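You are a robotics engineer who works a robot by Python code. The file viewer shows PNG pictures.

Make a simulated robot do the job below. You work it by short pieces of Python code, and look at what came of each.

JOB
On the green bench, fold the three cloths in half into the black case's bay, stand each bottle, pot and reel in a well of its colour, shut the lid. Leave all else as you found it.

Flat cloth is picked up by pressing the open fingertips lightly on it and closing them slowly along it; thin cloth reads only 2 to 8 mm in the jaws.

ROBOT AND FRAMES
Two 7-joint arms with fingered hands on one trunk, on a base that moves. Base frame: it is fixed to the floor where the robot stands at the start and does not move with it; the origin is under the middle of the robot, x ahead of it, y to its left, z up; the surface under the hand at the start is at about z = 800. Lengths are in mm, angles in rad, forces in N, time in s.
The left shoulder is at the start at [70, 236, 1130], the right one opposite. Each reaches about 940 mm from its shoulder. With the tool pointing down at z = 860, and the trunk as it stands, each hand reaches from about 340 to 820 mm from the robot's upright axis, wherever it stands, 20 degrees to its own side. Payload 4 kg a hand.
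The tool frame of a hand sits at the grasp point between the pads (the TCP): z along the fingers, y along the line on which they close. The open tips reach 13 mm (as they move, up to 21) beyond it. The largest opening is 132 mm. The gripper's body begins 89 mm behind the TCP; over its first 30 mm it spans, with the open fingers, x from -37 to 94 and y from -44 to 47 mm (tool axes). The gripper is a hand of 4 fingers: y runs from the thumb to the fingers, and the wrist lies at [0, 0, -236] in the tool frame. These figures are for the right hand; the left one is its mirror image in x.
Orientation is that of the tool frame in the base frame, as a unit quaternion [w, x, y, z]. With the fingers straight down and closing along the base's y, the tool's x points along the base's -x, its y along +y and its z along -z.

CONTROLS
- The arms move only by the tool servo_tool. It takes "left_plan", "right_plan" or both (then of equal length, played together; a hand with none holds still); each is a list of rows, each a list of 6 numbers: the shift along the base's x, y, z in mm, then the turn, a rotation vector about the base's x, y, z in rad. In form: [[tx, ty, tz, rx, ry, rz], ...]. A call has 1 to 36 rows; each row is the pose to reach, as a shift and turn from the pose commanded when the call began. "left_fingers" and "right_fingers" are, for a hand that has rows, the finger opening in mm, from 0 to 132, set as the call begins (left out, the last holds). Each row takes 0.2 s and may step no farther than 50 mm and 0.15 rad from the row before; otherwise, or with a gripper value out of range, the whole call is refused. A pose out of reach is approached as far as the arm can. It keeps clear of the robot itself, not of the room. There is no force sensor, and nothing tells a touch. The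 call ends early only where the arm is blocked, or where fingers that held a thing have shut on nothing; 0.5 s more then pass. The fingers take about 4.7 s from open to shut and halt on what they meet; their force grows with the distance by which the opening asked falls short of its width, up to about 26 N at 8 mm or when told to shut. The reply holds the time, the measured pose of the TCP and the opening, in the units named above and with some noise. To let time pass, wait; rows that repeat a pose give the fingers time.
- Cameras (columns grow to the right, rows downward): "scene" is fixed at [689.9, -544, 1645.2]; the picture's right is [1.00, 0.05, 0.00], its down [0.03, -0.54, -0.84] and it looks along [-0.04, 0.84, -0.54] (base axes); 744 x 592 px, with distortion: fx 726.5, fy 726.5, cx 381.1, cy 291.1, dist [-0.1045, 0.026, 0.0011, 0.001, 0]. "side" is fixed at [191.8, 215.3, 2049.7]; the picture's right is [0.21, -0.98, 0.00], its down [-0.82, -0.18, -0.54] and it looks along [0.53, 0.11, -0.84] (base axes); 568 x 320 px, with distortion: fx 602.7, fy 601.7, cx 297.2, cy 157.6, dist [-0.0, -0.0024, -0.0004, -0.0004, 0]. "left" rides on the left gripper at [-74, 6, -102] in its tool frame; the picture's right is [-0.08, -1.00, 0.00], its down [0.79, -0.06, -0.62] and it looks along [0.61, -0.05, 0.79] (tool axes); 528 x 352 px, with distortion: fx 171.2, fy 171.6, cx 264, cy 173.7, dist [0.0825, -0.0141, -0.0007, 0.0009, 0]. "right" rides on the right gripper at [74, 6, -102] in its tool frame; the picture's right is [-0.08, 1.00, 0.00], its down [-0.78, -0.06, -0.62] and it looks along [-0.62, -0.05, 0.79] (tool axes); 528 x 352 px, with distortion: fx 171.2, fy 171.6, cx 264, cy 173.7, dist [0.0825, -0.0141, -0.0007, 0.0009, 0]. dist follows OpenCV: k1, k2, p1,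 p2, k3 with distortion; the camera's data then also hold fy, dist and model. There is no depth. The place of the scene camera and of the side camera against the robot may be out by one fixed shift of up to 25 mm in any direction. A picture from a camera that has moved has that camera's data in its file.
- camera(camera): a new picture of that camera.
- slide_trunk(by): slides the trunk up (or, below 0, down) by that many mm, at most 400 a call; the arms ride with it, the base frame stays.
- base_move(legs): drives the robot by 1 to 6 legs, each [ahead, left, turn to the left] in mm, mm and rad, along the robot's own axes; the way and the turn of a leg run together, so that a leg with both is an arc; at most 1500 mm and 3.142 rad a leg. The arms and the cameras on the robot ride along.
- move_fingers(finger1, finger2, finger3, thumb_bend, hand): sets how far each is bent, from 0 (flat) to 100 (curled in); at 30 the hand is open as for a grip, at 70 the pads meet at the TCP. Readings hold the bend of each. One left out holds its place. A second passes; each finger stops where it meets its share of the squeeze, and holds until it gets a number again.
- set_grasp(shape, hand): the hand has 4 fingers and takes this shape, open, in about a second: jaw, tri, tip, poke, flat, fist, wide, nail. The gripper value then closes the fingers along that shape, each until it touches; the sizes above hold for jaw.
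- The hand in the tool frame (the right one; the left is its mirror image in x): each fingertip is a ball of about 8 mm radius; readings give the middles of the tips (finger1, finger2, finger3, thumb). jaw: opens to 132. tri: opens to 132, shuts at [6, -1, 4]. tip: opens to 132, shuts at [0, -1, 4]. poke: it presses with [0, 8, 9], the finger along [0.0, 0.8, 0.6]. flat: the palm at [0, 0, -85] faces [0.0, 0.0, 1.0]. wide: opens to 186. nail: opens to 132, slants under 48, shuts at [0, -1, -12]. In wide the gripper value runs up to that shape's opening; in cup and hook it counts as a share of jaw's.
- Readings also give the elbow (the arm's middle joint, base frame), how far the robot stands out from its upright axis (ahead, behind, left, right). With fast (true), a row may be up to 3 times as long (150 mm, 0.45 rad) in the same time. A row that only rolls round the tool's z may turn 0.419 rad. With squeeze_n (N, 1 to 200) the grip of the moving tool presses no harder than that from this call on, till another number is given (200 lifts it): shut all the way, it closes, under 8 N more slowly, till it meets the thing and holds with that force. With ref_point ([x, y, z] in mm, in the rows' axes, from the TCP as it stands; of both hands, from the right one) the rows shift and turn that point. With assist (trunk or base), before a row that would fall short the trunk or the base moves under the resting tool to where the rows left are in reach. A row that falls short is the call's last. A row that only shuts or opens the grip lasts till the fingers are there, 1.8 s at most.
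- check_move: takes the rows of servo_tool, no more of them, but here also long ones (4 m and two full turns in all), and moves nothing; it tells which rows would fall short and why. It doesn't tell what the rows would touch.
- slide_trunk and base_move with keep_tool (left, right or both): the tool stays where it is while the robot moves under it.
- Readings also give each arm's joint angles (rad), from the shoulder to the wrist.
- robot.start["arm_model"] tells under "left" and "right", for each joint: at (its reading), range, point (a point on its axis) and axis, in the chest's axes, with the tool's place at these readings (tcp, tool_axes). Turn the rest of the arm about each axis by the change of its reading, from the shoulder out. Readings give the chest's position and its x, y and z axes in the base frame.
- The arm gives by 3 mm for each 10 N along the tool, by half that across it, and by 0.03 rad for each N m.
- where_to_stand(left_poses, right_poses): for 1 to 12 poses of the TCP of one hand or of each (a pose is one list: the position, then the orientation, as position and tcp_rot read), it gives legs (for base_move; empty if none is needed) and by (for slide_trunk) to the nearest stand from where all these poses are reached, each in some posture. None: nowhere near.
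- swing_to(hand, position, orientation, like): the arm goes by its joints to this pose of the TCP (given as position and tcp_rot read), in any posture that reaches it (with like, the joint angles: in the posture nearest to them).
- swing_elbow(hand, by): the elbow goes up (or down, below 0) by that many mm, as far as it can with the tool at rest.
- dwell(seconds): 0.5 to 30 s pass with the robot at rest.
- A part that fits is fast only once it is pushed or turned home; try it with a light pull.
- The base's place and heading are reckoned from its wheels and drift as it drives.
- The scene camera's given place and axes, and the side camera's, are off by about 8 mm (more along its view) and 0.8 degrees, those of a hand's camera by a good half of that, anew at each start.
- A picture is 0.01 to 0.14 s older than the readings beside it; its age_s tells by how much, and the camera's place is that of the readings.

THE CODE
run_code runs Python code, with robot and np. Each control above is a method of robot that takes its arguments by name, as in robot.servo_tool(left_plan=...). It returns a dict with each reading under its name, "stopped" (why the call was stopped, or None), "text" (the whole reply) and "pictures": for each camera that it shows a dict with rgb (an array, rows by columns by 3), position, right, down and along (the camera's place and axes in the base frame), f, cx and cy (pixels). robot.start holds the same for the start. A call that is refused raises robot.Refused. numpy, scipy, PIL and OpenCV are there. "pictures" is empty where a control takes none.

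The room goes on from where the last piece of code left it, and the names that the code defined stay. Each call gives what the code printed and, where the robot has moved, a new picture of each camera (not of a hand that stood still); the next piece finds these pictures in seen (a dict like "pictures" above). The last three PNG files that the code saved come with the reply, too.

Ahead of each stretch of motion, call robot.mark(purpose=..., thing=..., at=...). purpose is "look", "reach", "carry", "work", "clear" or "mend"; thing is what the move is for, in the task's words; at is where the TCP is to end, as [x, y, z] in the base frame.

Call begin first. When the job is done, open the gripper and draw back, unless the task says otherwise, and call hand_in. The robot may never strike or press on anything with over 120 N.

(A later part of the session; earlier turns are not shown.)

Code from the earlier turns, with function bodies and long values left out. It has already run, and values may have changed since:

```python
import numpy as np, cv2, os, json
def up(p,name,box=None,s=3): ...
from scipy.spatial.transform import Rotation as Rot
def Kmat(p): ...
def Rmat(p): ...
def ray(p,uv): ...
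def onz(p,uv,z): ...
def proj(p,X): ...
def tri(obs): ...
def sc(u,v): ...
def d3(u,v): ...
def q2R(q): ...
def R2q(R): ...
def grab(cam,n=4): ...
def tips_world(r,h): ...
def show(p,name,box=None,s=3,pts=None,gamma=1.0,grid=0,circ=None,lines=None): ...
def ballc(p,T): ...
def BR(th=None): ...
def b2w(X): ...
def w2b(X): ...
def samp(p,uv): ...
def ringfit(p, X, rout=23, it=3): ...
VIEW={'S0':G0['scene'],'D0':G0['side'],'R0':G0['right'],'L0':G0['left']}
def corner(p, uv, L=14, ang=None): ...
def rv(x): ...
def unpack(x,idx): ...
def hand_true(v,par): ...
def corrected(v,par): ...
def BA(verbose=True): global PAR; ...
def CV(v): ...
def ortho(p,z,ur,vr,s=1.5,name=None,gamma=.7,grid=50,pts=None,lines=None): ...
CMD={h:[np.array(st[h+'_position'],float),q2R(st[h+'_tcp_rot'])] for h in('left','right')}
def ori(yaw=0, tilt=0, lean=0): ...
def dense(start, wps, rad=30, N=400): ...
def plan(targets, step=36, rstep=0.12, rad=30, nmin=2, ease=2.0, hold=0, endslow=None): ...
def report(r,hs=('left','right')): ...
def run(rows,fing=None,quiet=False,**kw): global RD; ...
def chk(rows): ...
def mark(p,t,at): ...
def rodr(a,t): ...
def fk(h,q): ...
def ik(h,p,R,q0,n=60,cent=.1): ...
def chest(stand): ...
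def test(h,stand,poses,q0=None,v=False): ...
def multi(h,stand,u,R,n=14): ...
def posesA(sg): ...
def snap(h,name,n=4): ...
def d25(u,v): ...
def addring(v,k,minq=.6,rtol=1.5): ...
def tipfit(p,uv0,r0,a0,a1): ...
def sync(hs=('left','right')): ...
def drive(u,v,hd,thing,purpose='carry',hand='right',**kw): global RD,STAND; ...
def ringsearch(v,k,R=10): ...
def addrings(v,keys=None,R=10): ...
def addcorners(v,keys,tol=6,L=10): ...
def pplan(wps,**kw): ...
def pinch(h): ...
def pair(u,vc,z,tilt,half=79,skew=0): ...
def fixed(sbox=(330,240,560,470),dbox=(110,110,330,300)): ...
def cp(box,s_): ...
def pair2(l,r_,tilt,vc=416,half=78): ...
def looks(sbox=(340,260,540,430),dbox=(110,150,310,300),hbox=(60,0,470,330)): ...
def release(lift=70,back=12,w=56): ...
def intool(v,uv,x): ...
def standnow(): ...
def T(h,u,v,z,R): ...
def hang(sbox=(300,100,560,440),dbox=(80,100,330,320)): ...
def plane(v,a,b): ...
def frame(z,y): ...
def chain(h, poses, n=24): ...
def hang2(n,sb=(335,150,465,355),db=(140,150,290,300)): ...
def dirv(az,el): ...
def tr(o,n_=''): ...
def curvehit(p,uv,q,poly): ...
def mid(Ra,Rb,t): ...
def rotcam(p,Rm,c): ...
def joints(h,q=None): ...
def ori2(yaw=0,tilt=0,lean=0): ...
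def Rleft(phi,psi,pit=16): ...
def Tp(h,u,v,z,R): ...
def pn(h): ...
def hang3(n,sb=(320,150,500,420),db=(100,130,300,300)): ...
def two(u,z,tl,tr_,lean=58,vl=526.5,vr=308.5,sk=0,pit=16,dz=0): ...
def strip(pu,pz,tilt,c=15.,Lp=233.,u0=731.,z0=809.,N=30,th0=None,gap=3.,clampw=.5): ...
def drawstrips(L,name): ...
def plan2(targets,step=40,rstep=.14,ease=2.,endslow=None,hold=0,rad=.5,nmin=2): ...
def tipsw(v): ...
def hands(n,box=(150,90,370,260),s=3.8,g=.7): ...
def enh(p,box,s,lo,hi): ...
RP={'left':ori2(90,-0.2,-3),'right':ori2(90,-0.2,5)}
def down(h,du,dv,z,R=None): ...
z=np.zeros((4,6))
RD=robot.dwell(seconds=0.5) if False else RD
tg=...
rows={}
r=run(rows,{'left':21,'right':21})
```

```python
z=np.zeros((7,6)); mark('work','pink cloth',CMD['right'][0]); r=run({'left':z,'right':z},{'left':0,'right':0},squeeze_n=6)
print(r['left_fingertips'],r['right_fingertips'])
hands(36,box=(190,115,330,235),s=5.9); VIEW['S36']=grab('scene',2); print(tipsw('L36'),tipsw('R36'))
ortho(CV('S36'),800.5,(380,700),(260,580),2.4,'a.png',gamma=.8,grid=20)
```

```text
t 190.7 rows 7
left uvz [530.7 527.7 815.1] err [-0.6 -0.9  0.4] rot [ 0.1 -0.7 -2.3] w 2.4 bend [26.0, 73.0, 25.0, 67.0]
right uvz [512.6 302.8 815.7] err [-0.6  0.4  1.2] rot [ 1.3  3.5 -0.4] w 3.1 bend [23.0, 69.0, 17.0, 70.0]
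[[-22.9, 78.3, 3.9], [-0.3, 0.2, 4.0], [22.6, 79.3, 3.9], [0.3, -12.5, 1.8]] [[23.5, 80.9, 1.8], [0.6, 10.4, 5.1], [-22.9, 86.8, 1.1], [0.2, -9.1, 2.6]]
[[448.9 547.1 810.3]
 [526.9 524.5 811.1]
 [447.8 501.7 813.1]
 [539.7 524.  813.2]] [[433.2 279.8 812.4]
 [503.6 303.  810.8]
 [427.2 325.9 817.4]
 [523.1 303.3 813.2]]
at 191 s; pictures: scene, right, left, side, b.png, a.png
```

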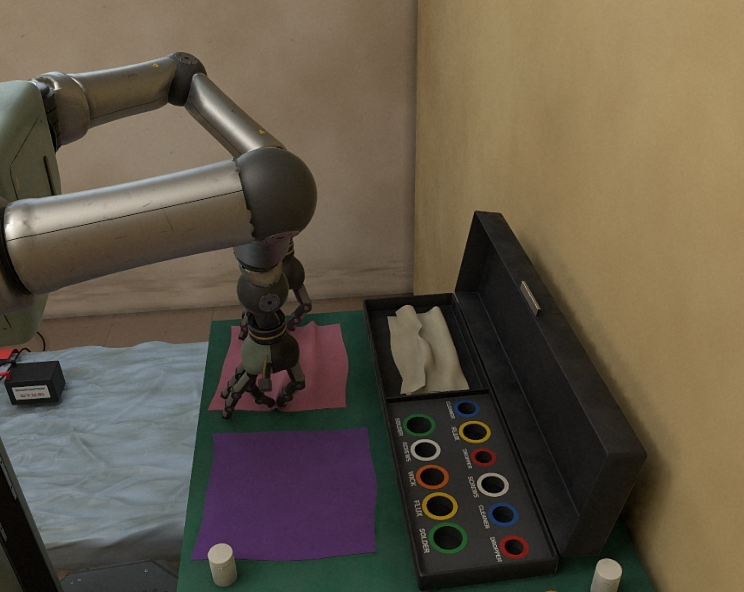

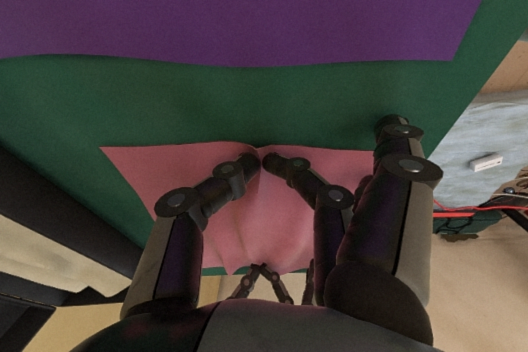

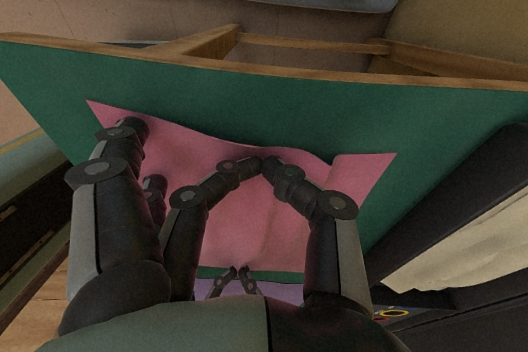

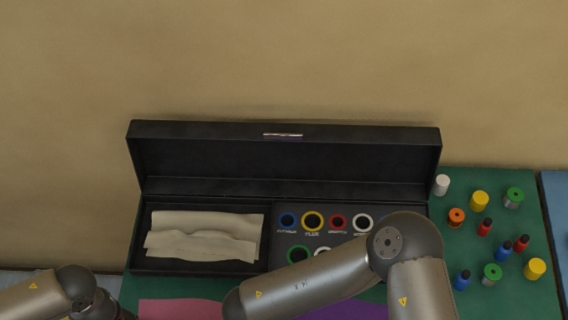

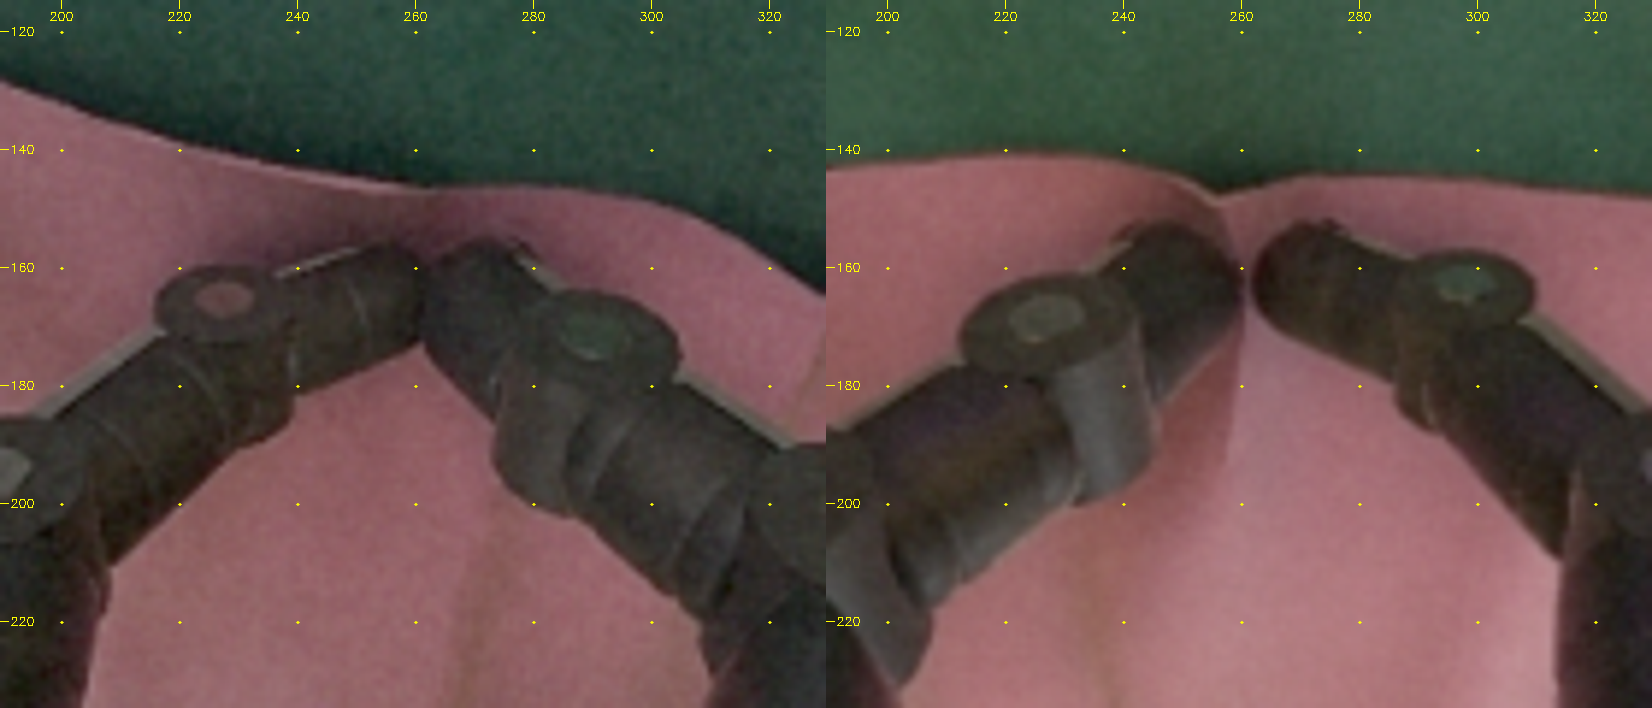

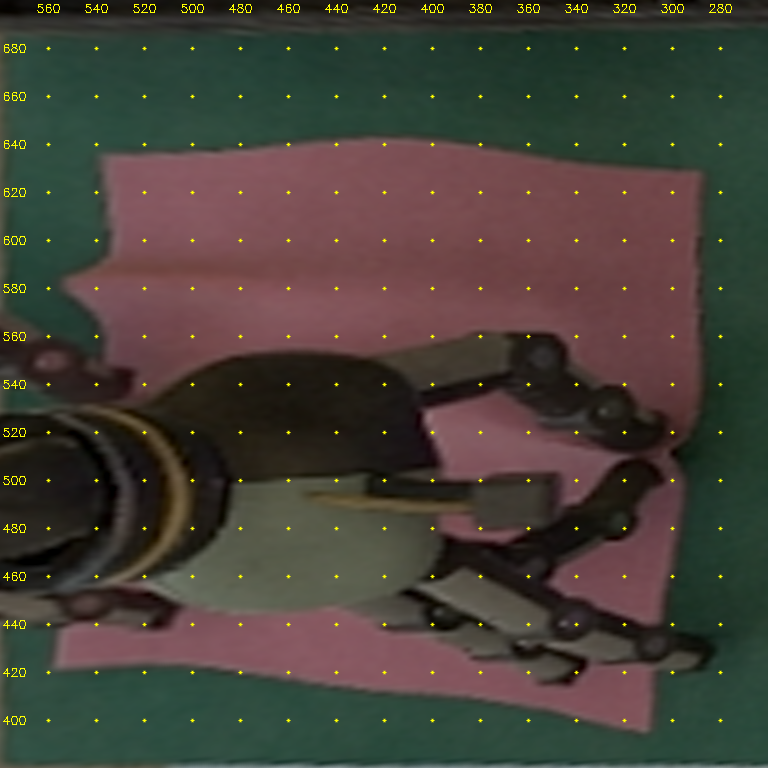

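```python
p=CMD['left'][0].copy(); 
rows={'left':np.array([np.r_[0,0,dz,0,0,0] for dz in(5,9,10,10,10,10,10,10)])}
mark('mend','pink cloth',p+[0,0,10]); r=run(rows,{'left':44})
hands(37,box=(150,100,370,270),s=3.8); VIEW['S37']=grab('scene',2); print(tipsw('L37'),tipsw('R37'))
ortho(CV('S37'),800.5,(380,700),(260,580),2.4,'a.png',gamma=.8,grid=20)
snap('left','L37',4); ortho(CV('L37'),800.5,(380,700),(270,580),2.4,'c.png',gamma=.8,grid=20)
```

```text
t 192.4 rows 8
left uvz [530.4 528.9 824.1] err [-0.9  0.4 -0.6] rot [1.6 0.7 0.4] w 42.7 bend [1.0, 57.0, 0.0, 57.0]
[[425.2 550.1 835.3]
 [496.3 525.6 819.2]
 [423.4 503.7 838.4]
 [557.5 525.6 820. ]] [[436.  280.4 809.8]
 [503.6 302.9 810.7]
 [427.2 325.8 817.3]
 [523.1 303.1 813.1]]
at 192 s; pictures: scene, left, side, b.png, a.png, c.png
```

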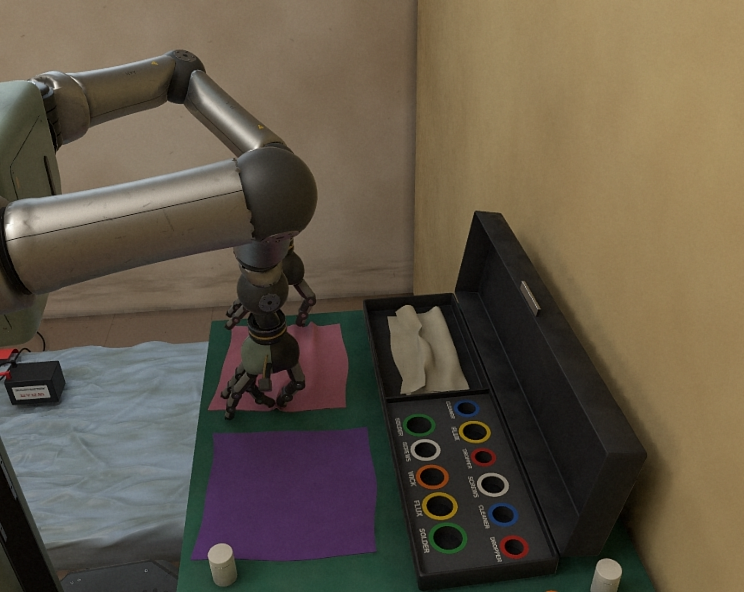

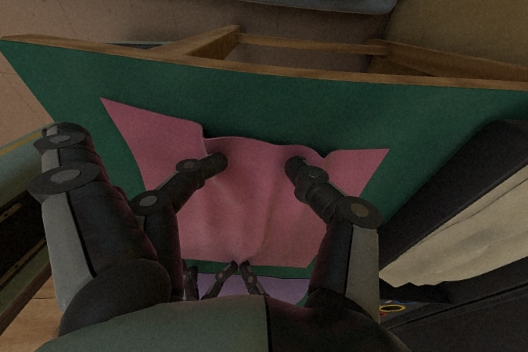

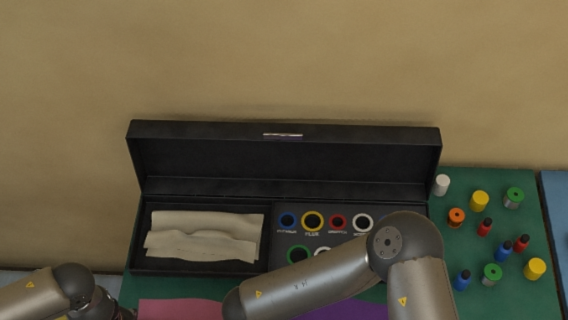

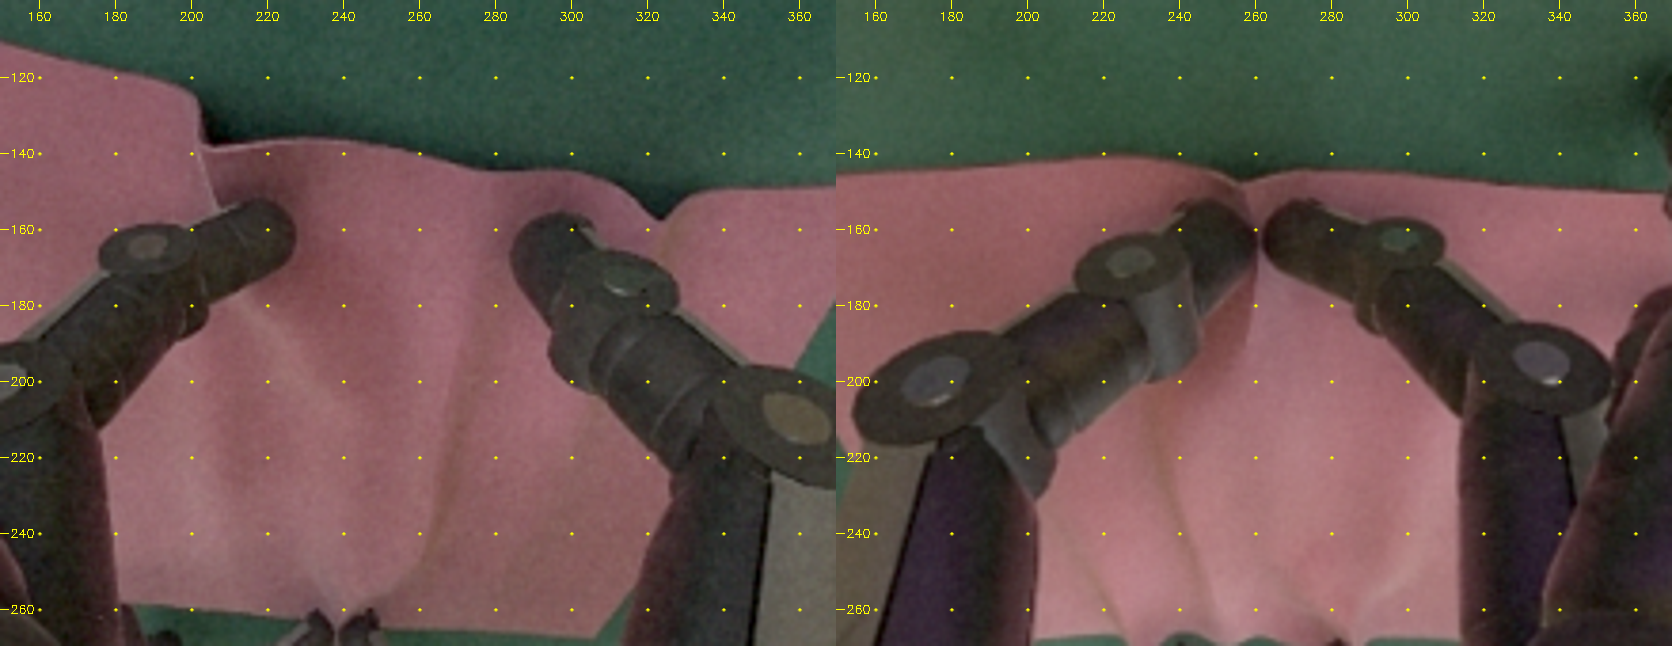

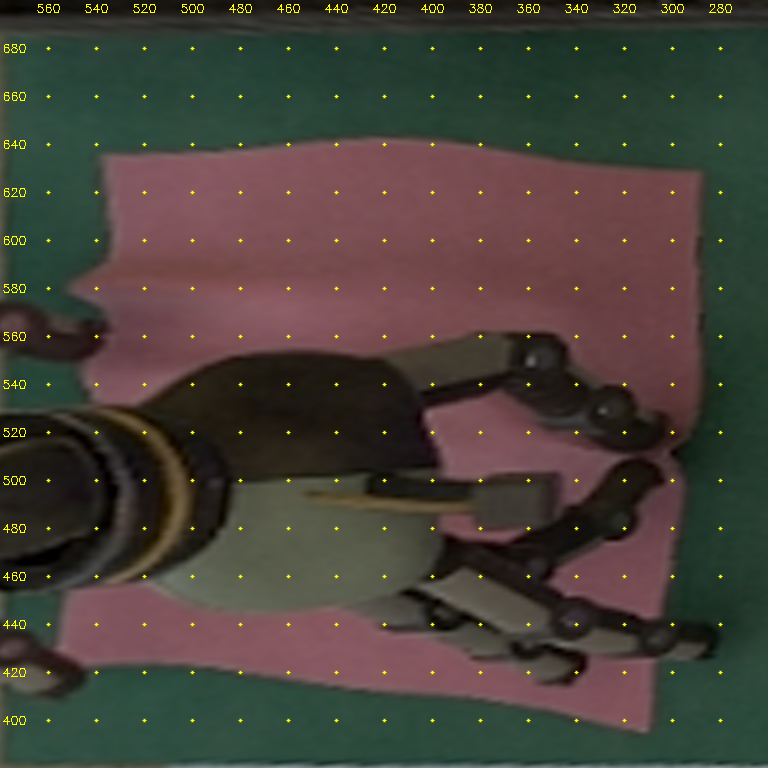

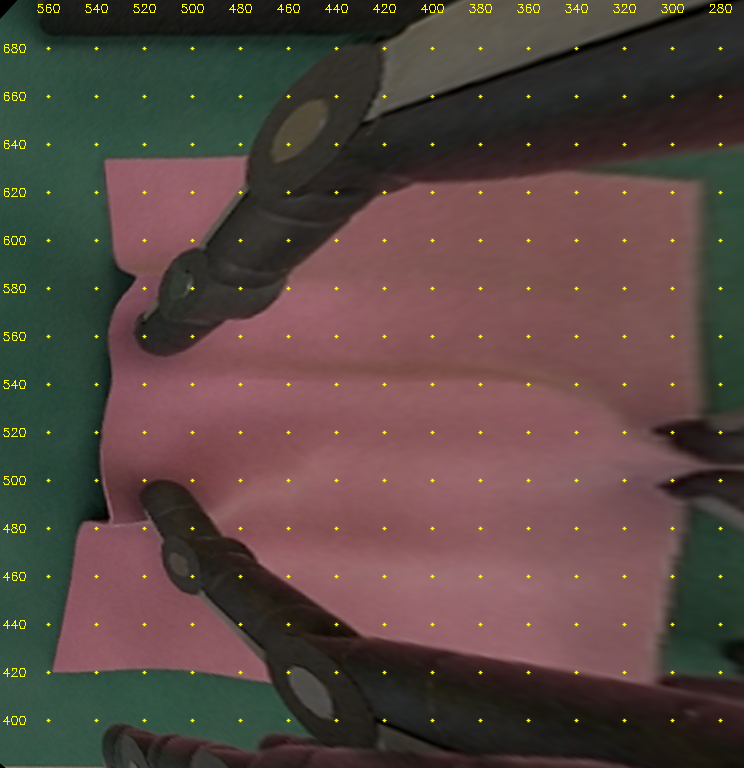

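```python
tg={'left':[down('left',1.5,-2,815.0)]}
rows=plan2(tg,step=5,ease=1,endslow=2)
mark('mend','pink cloth',tg['left'][-1][0]); r=run(rows)
z=np.zeros((7,6)); r=run({'left':z},{'left':16},squeeze_n=6)
print(r['left_fingertips'],r['right_fingertips'])
hands(38,box=(170,100,350,250),s=4.6); VIEW['S38']=grab('scene',2); print(tipsw('L38'),tipsw('R38'))
snap('left','L38',4); ortho(CV('L38'),800.5,(380,700),(270,580),2.4,'c.png',gamma=.8,grid=20)
```

```text
t 193.6 rows 4
left uvz [532.1 526.6 814.9] err [-0.8  0.1 -0.1] rot [1.8 3.5 0.4] w 43.2 bend [1.0, 57.0, 0.0, 57.0]
t 195.9 rows 7
left uvz [532.4 526.6 814.4] err [-0.5  0.  -0.6] rot [1.6 0.7 0.4] w 11.5 bend [8.0, 68.0, 9.0, 67.0]
[[-22.2, 96.5, -6.1], [-0.2, 11.4, 3.6], [22.9, 95.1, -6.0], [0.5, -12.5, 2.7]] [[23.0, 78.0, 4.4], [0.6, 10.4, 5.1], [-22.5, 87.3, -0.4], [0.2, -9.1, 2.6]]
[[432.2 545.9 820.2]
 [517.3 523.3 811.1]
 [433.6 500.9 822.7]
 [541.2 522.6 811.8]] [[436.  280.4 809.8]
 [503.6 302.9 810.7]
 [426.7 325.2 818.8]
 [523.1 303.1 813.1]]
at 196 s; pictures: scene, left, side, b.png, c.png
```

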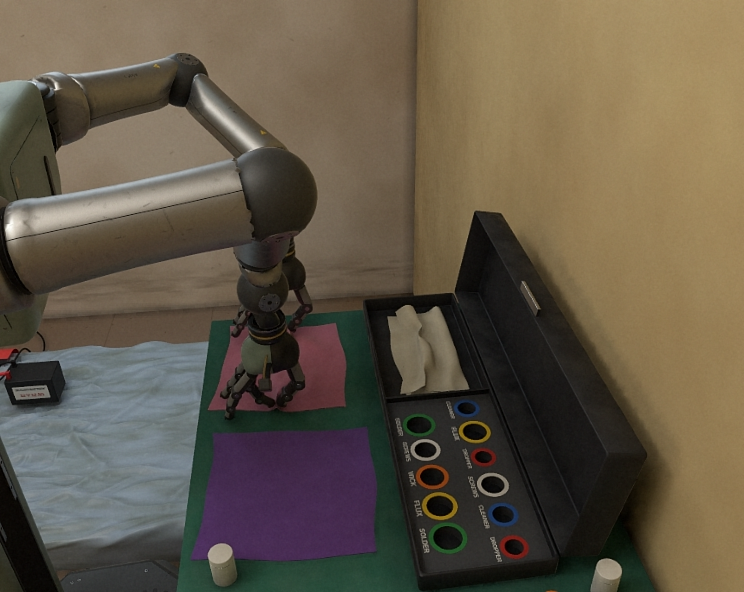

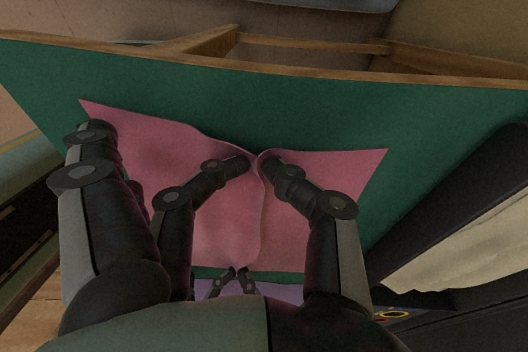

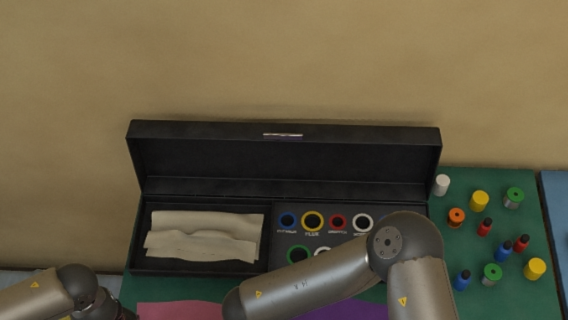

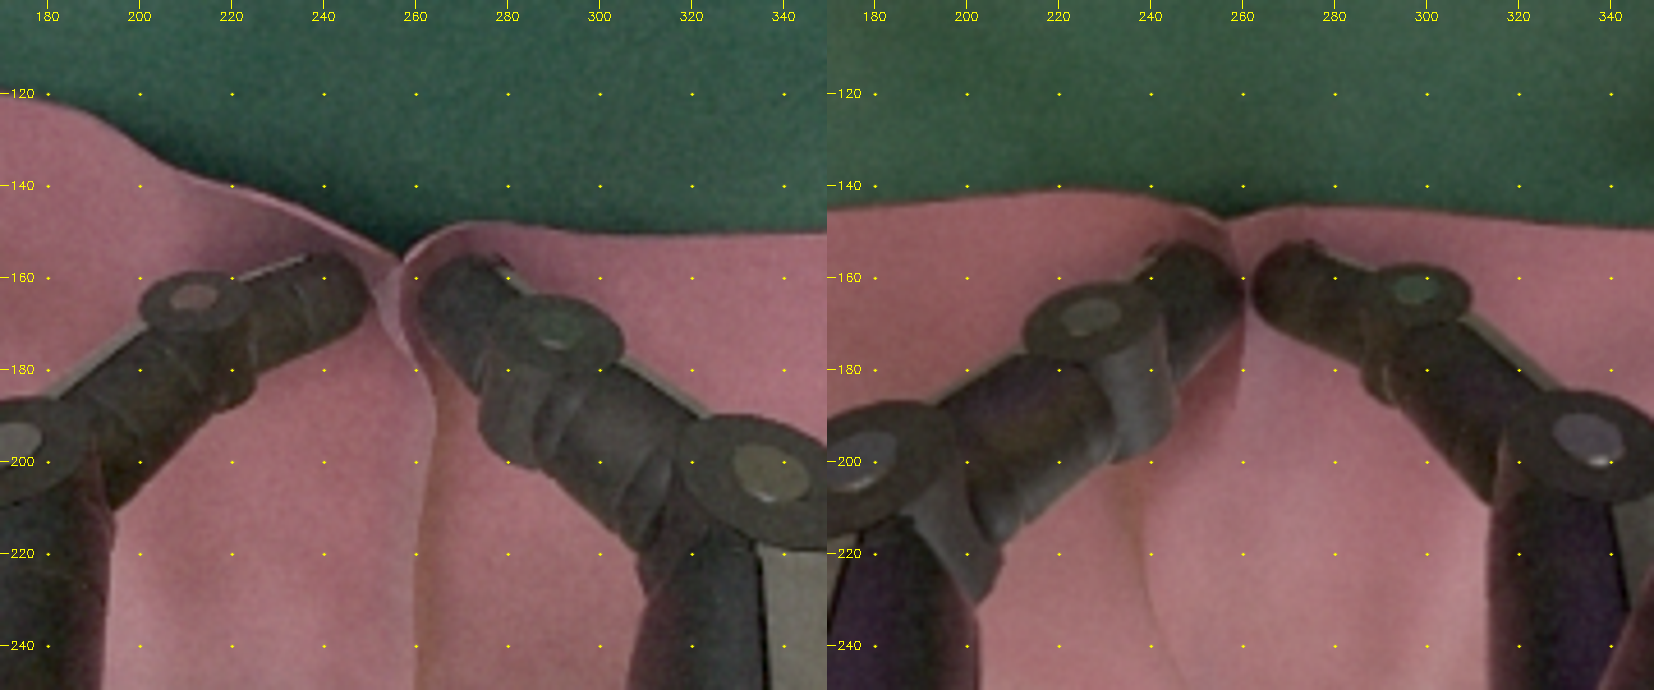

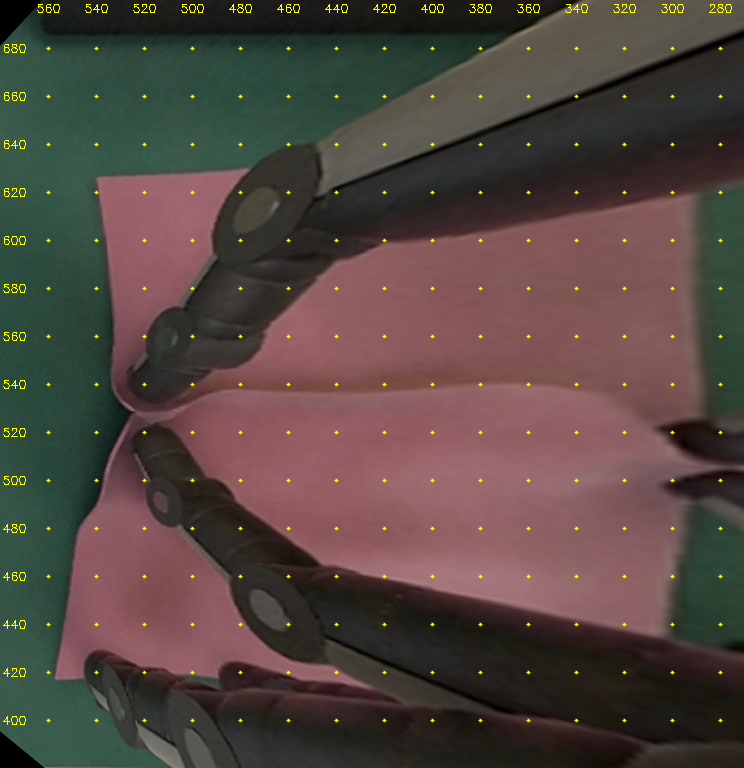

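```python
dzs=[0,0,0,2,7,15,25,35,42,45]
rows={h:np.array([np.r_[b2w([du*dz/45,0,dz]),0,0,0] for dz in dzs]) for h,du in(('left',0),('right',12))}
mark('carry','pink cloth',CMD['right'][0]+rows['right'][-1,:3]); r=run(rows,{'left':0,'right':0},squeeze_n=12)
print(r['left_fingertips'],r['right_fingertips'])
hands(39,box=(130,60,390,270),s=3.2); VIEW['S39']=grab('scene',1); show(VIEW['S39'],'a.png',(200,280,380,430),5.5,gamma=.7)
```

```text
t 198.6 rows 10
left uvz [531.7 526.9 859.4] err [-1.1  0.4 -0.6] rot [1.6 0.7 0.4] w 8.6 bend [27.0, 71.0, 27.0, 68.0]
right uvz [525.  302.3 859.4] err [-0.3 -0.2 -0.1] rot [-0.2  2.2 -0.5] w 2.9 bend [26.0, 70.0, 15.0, 70.0]
[[-23.6, 78.7, 3.8], [0.2, 7.6, 2.7], [22.9, 77.0, 4.0], [-0.2, -9.1, 2.2]] [[23.0, 78.0, 4.4], [0.1, 9.9, 4.1], [-23.1, 89.4, -1.1], [-0.2, -8.0, 2.1]]
at 199 s; pictures: scene, right, left, side, b.png, a.png
```

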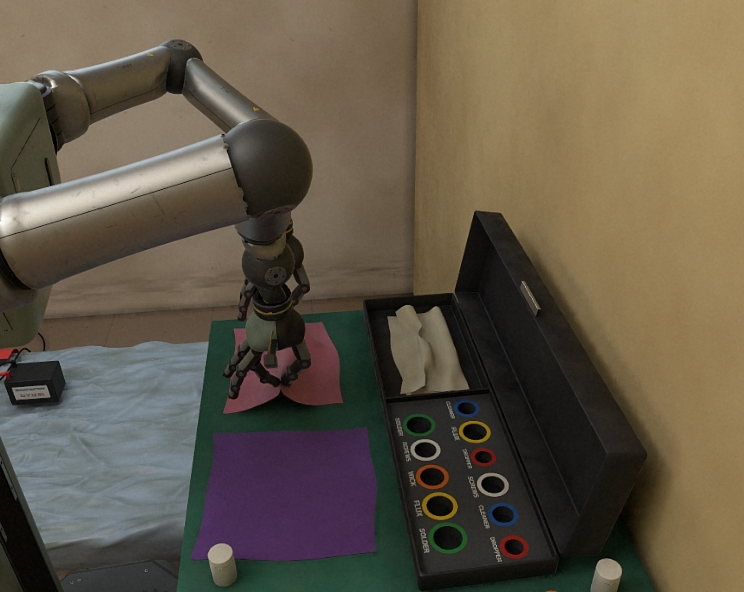

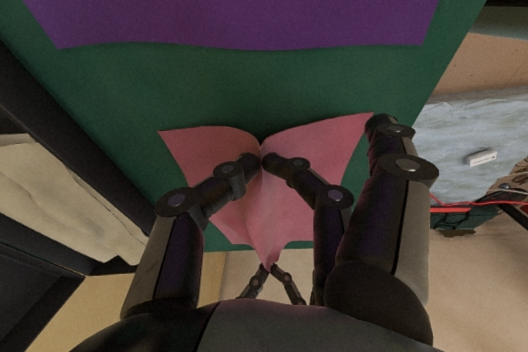

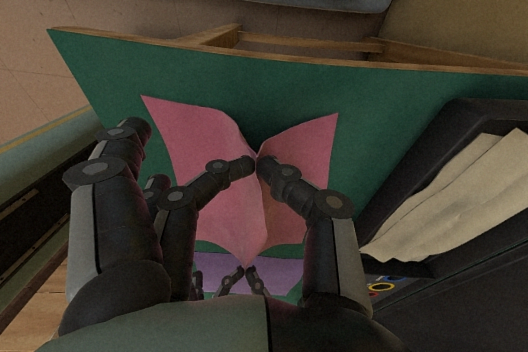

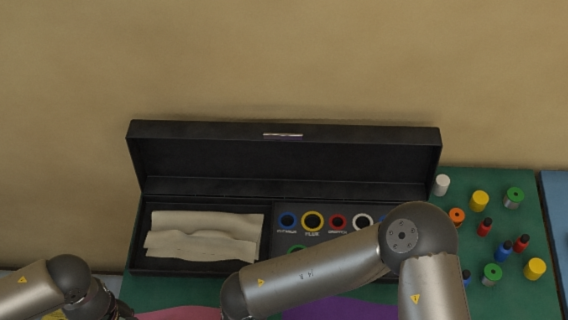

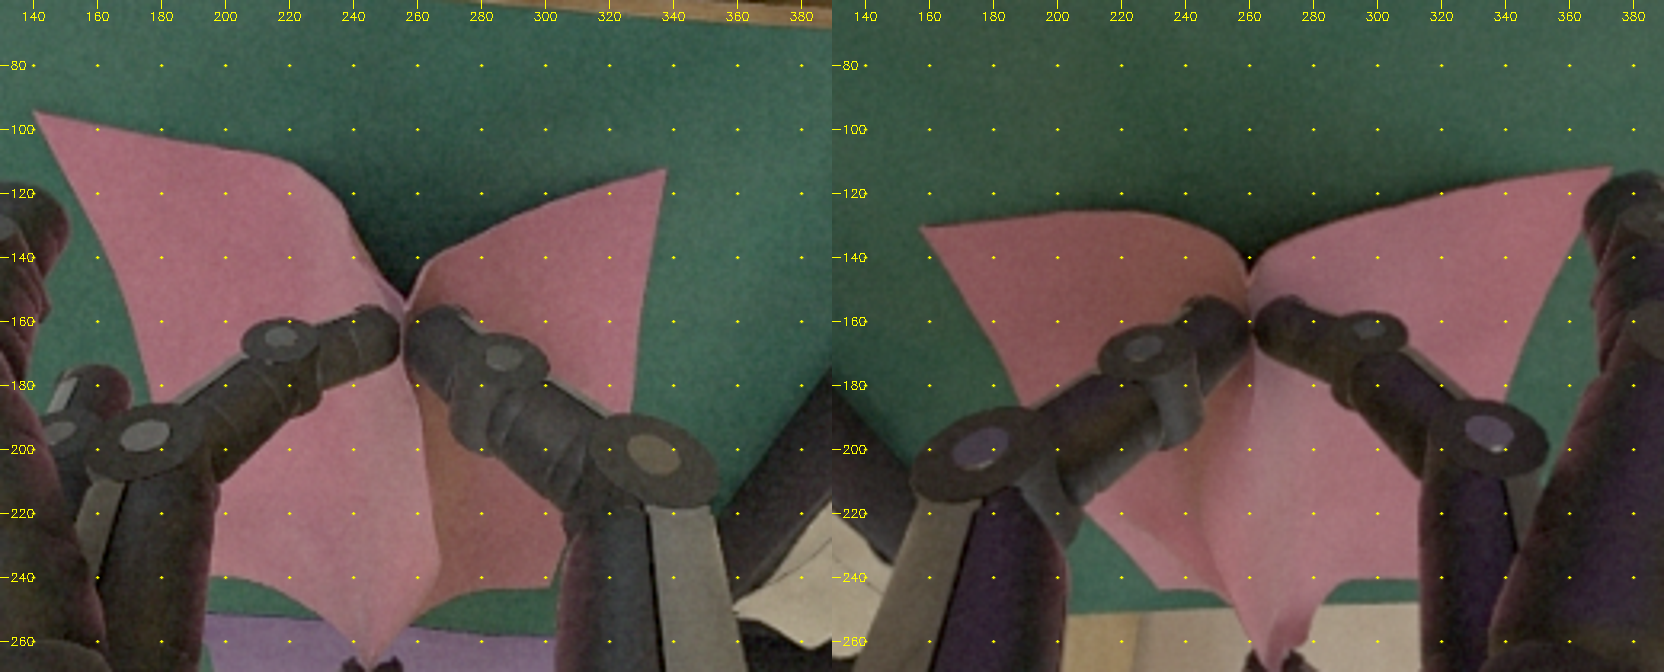

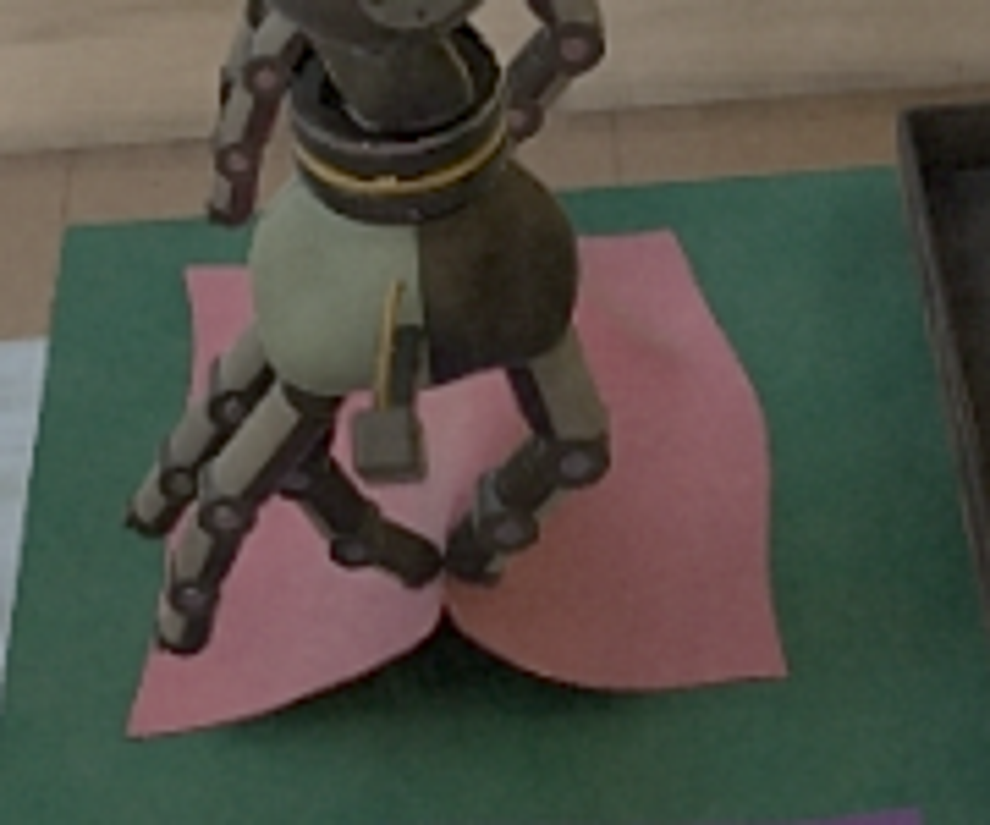

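```python
print(pn('left'),pn('right'))
vL,vR=pn('left')[1],pn('right')[1]; hw=(vL-vR)/2+0.5
def duo(u,z,t,vc=416,ll=-3,lr=6,sk=0,dz=0): return {'left':Tp('left',u+sk,vc+hw,z+dz,ori2(90,t,ll)),'right':Tp('right',u-sk,vc-hw,z-dz,ori2(90,t,lr))}
def pp2(wps,**kw): return plan2({h:[w[h] for w in wps] for h in('left','right')},**kw)
wps=[duo(535,950,1,414),duo(590,995,5,415),duo(770,992,12,lr=9),duo(840,982,15,ll=-4,lr=11)]
rows=pp2(wps,step=26,ease=2,endslow=5,rad=40); chk(rows)
mark('carry','pink cloth',wps[-1]['right'][0]); r=run(rows)
hang3(40,sb=(350,220,520,420),db=(110,140,300,300))
```

```text
[533.1 523.2 855.2] [528.4 305.3 854.1]
20 every row is in reach
left fingertips at the last pose, as now bent (base frame): [[665.0, 667.0, 960.0], [735.0, 656.0, 980.0], [672.0, 622.0, 963.0], [751.0, 658.0, 985.0]]
right fingertips at the last pose, as now bent (base frame): [[707.0, 401.0, 958.0], [767.0, 434.0, 980.0], [685.0, 442.0, 968.0], [784.0, 436.0, 986.0]]
t 203.8 rows 20
left uvz [837.5 528.7 985.3] err [-0.9 -0.2 -0.8] rot [-2.4  2.7 -3.5] w 8.4 bend [27.0, 71.0, 27.0, 68.0]
right uvz [835.7 303.5 986.1] err [ 0.1  0.3 -0.5] rot [ 1.7 -5.3 -2.7] w 2.9 bend [26.0, 70.0, 15.0, 70.0]
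at 204 s; pictures: scene, right, left, side, a.png, b.png, c.png
```

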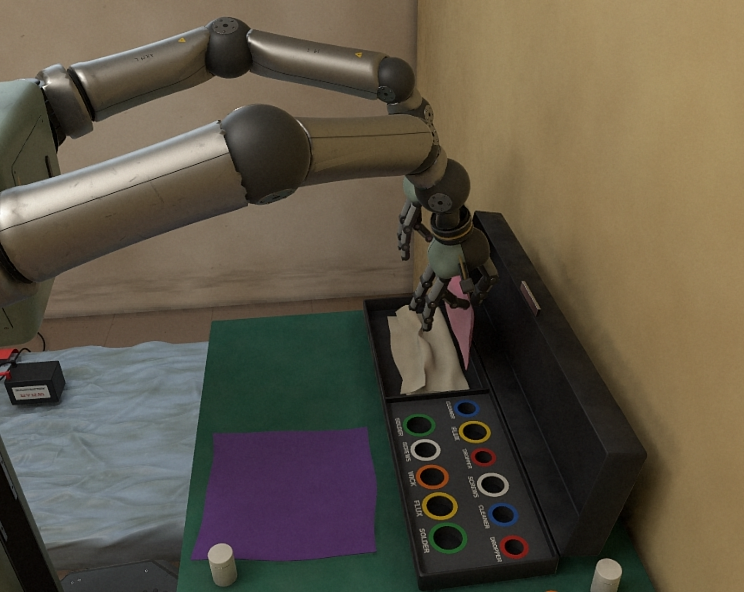

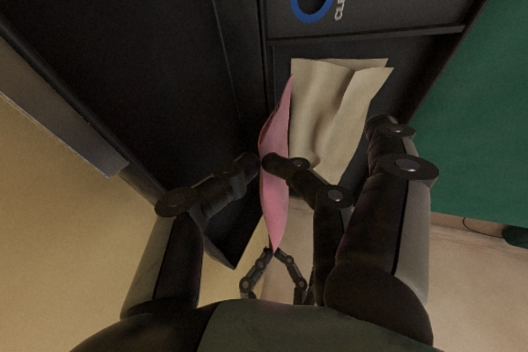

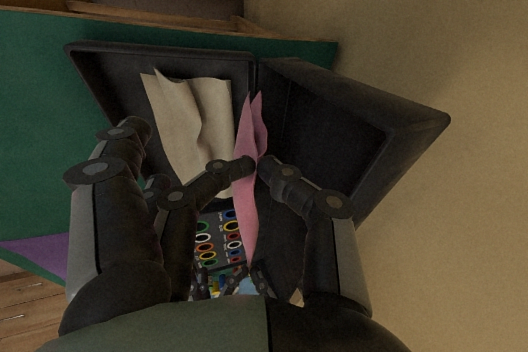

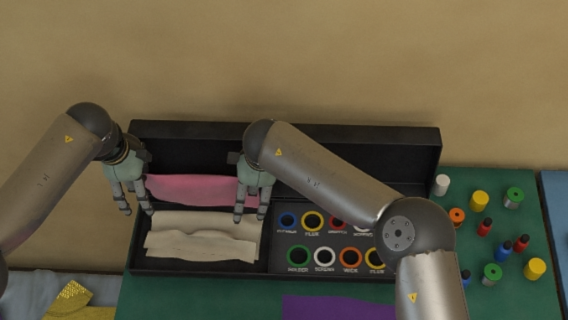

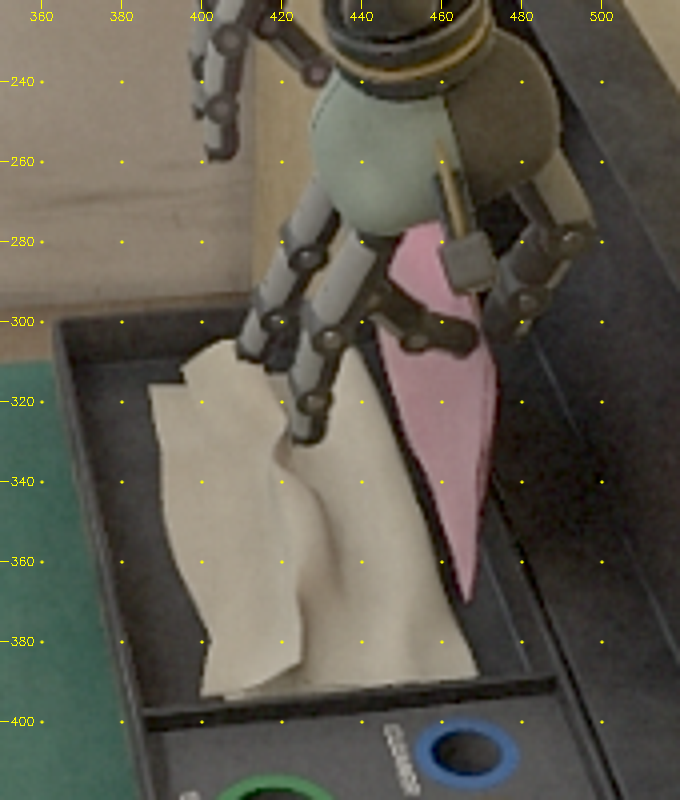

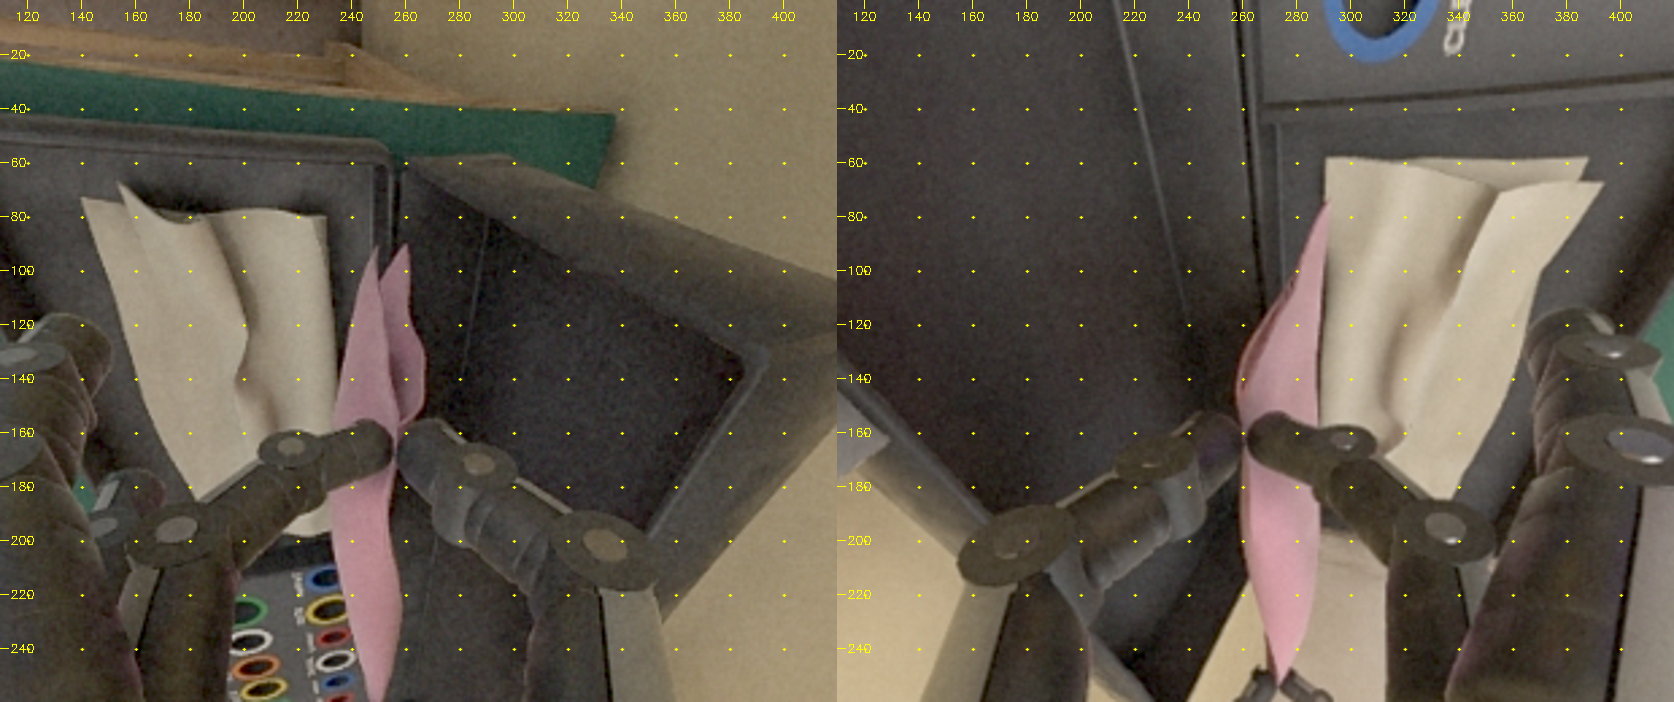

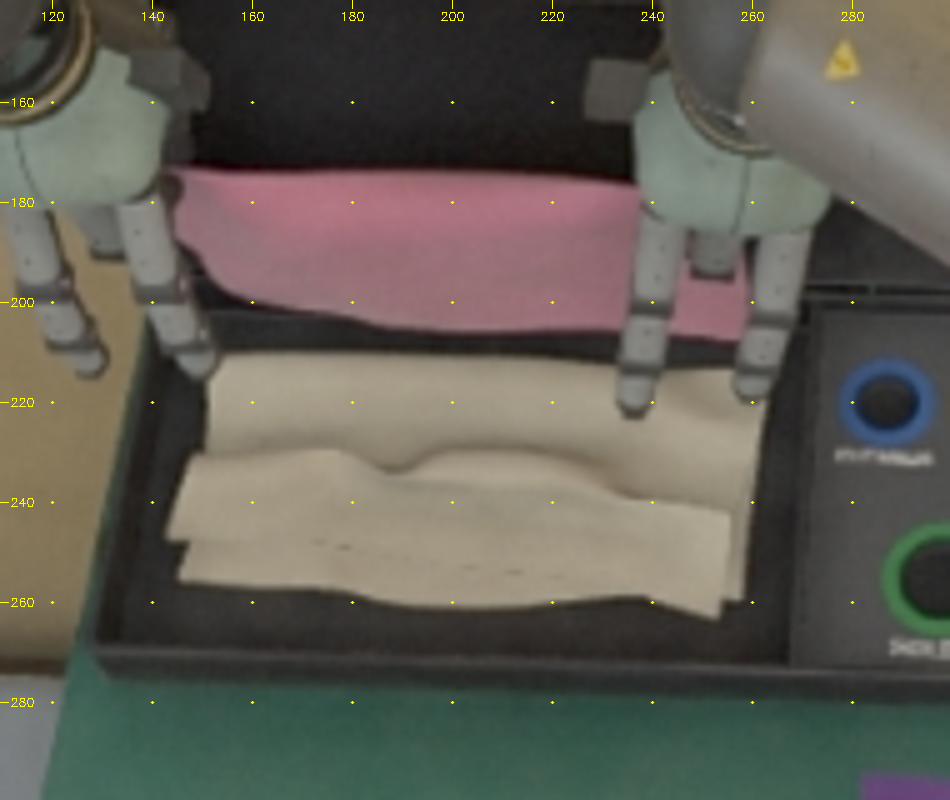

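```python
snap('left','L40',2); snap('right','R40',2); VIEW['D40']=grab('side',2); VIEW['S40']=grab('scene',1)
show(VIEW['L40'],'a.png',(220,75,290,175),9,gamma=.7,grid=10)
show(VIEW['D40'],'b.png',(135,165,275,225),9,gamma=.7,grid=10)
show(VIEW['R40'],'c.png',(245,60,315,190),8,gamma=.7,grid=10)
tr([('R40',(292,74)),('S40',(466.5,370)),('D40',(259,207.5))],'right')
tr([('L40',(249.5,90)),('D40',(155,198))],'left near')
print([w2b(onz(CV('L40'),(260,90),z)) for z in(850,865,880)])
```

```text
right [835.4 294.3 852.3] [array([-1.1,  2.8]), array([-0.1,  0.3]), array([1. , 0.5])]
left near [857.5 533.9 837.6] [array([0.1, 0.1]), array([-0. ,  0.1])]
[array([868.5, 538. , 850. ]), array([864.6, 542.8, 865. ]), array([860.6, 547.5, 880. ])]
at 204 s; pictures: a.png, b.png, c.png
```

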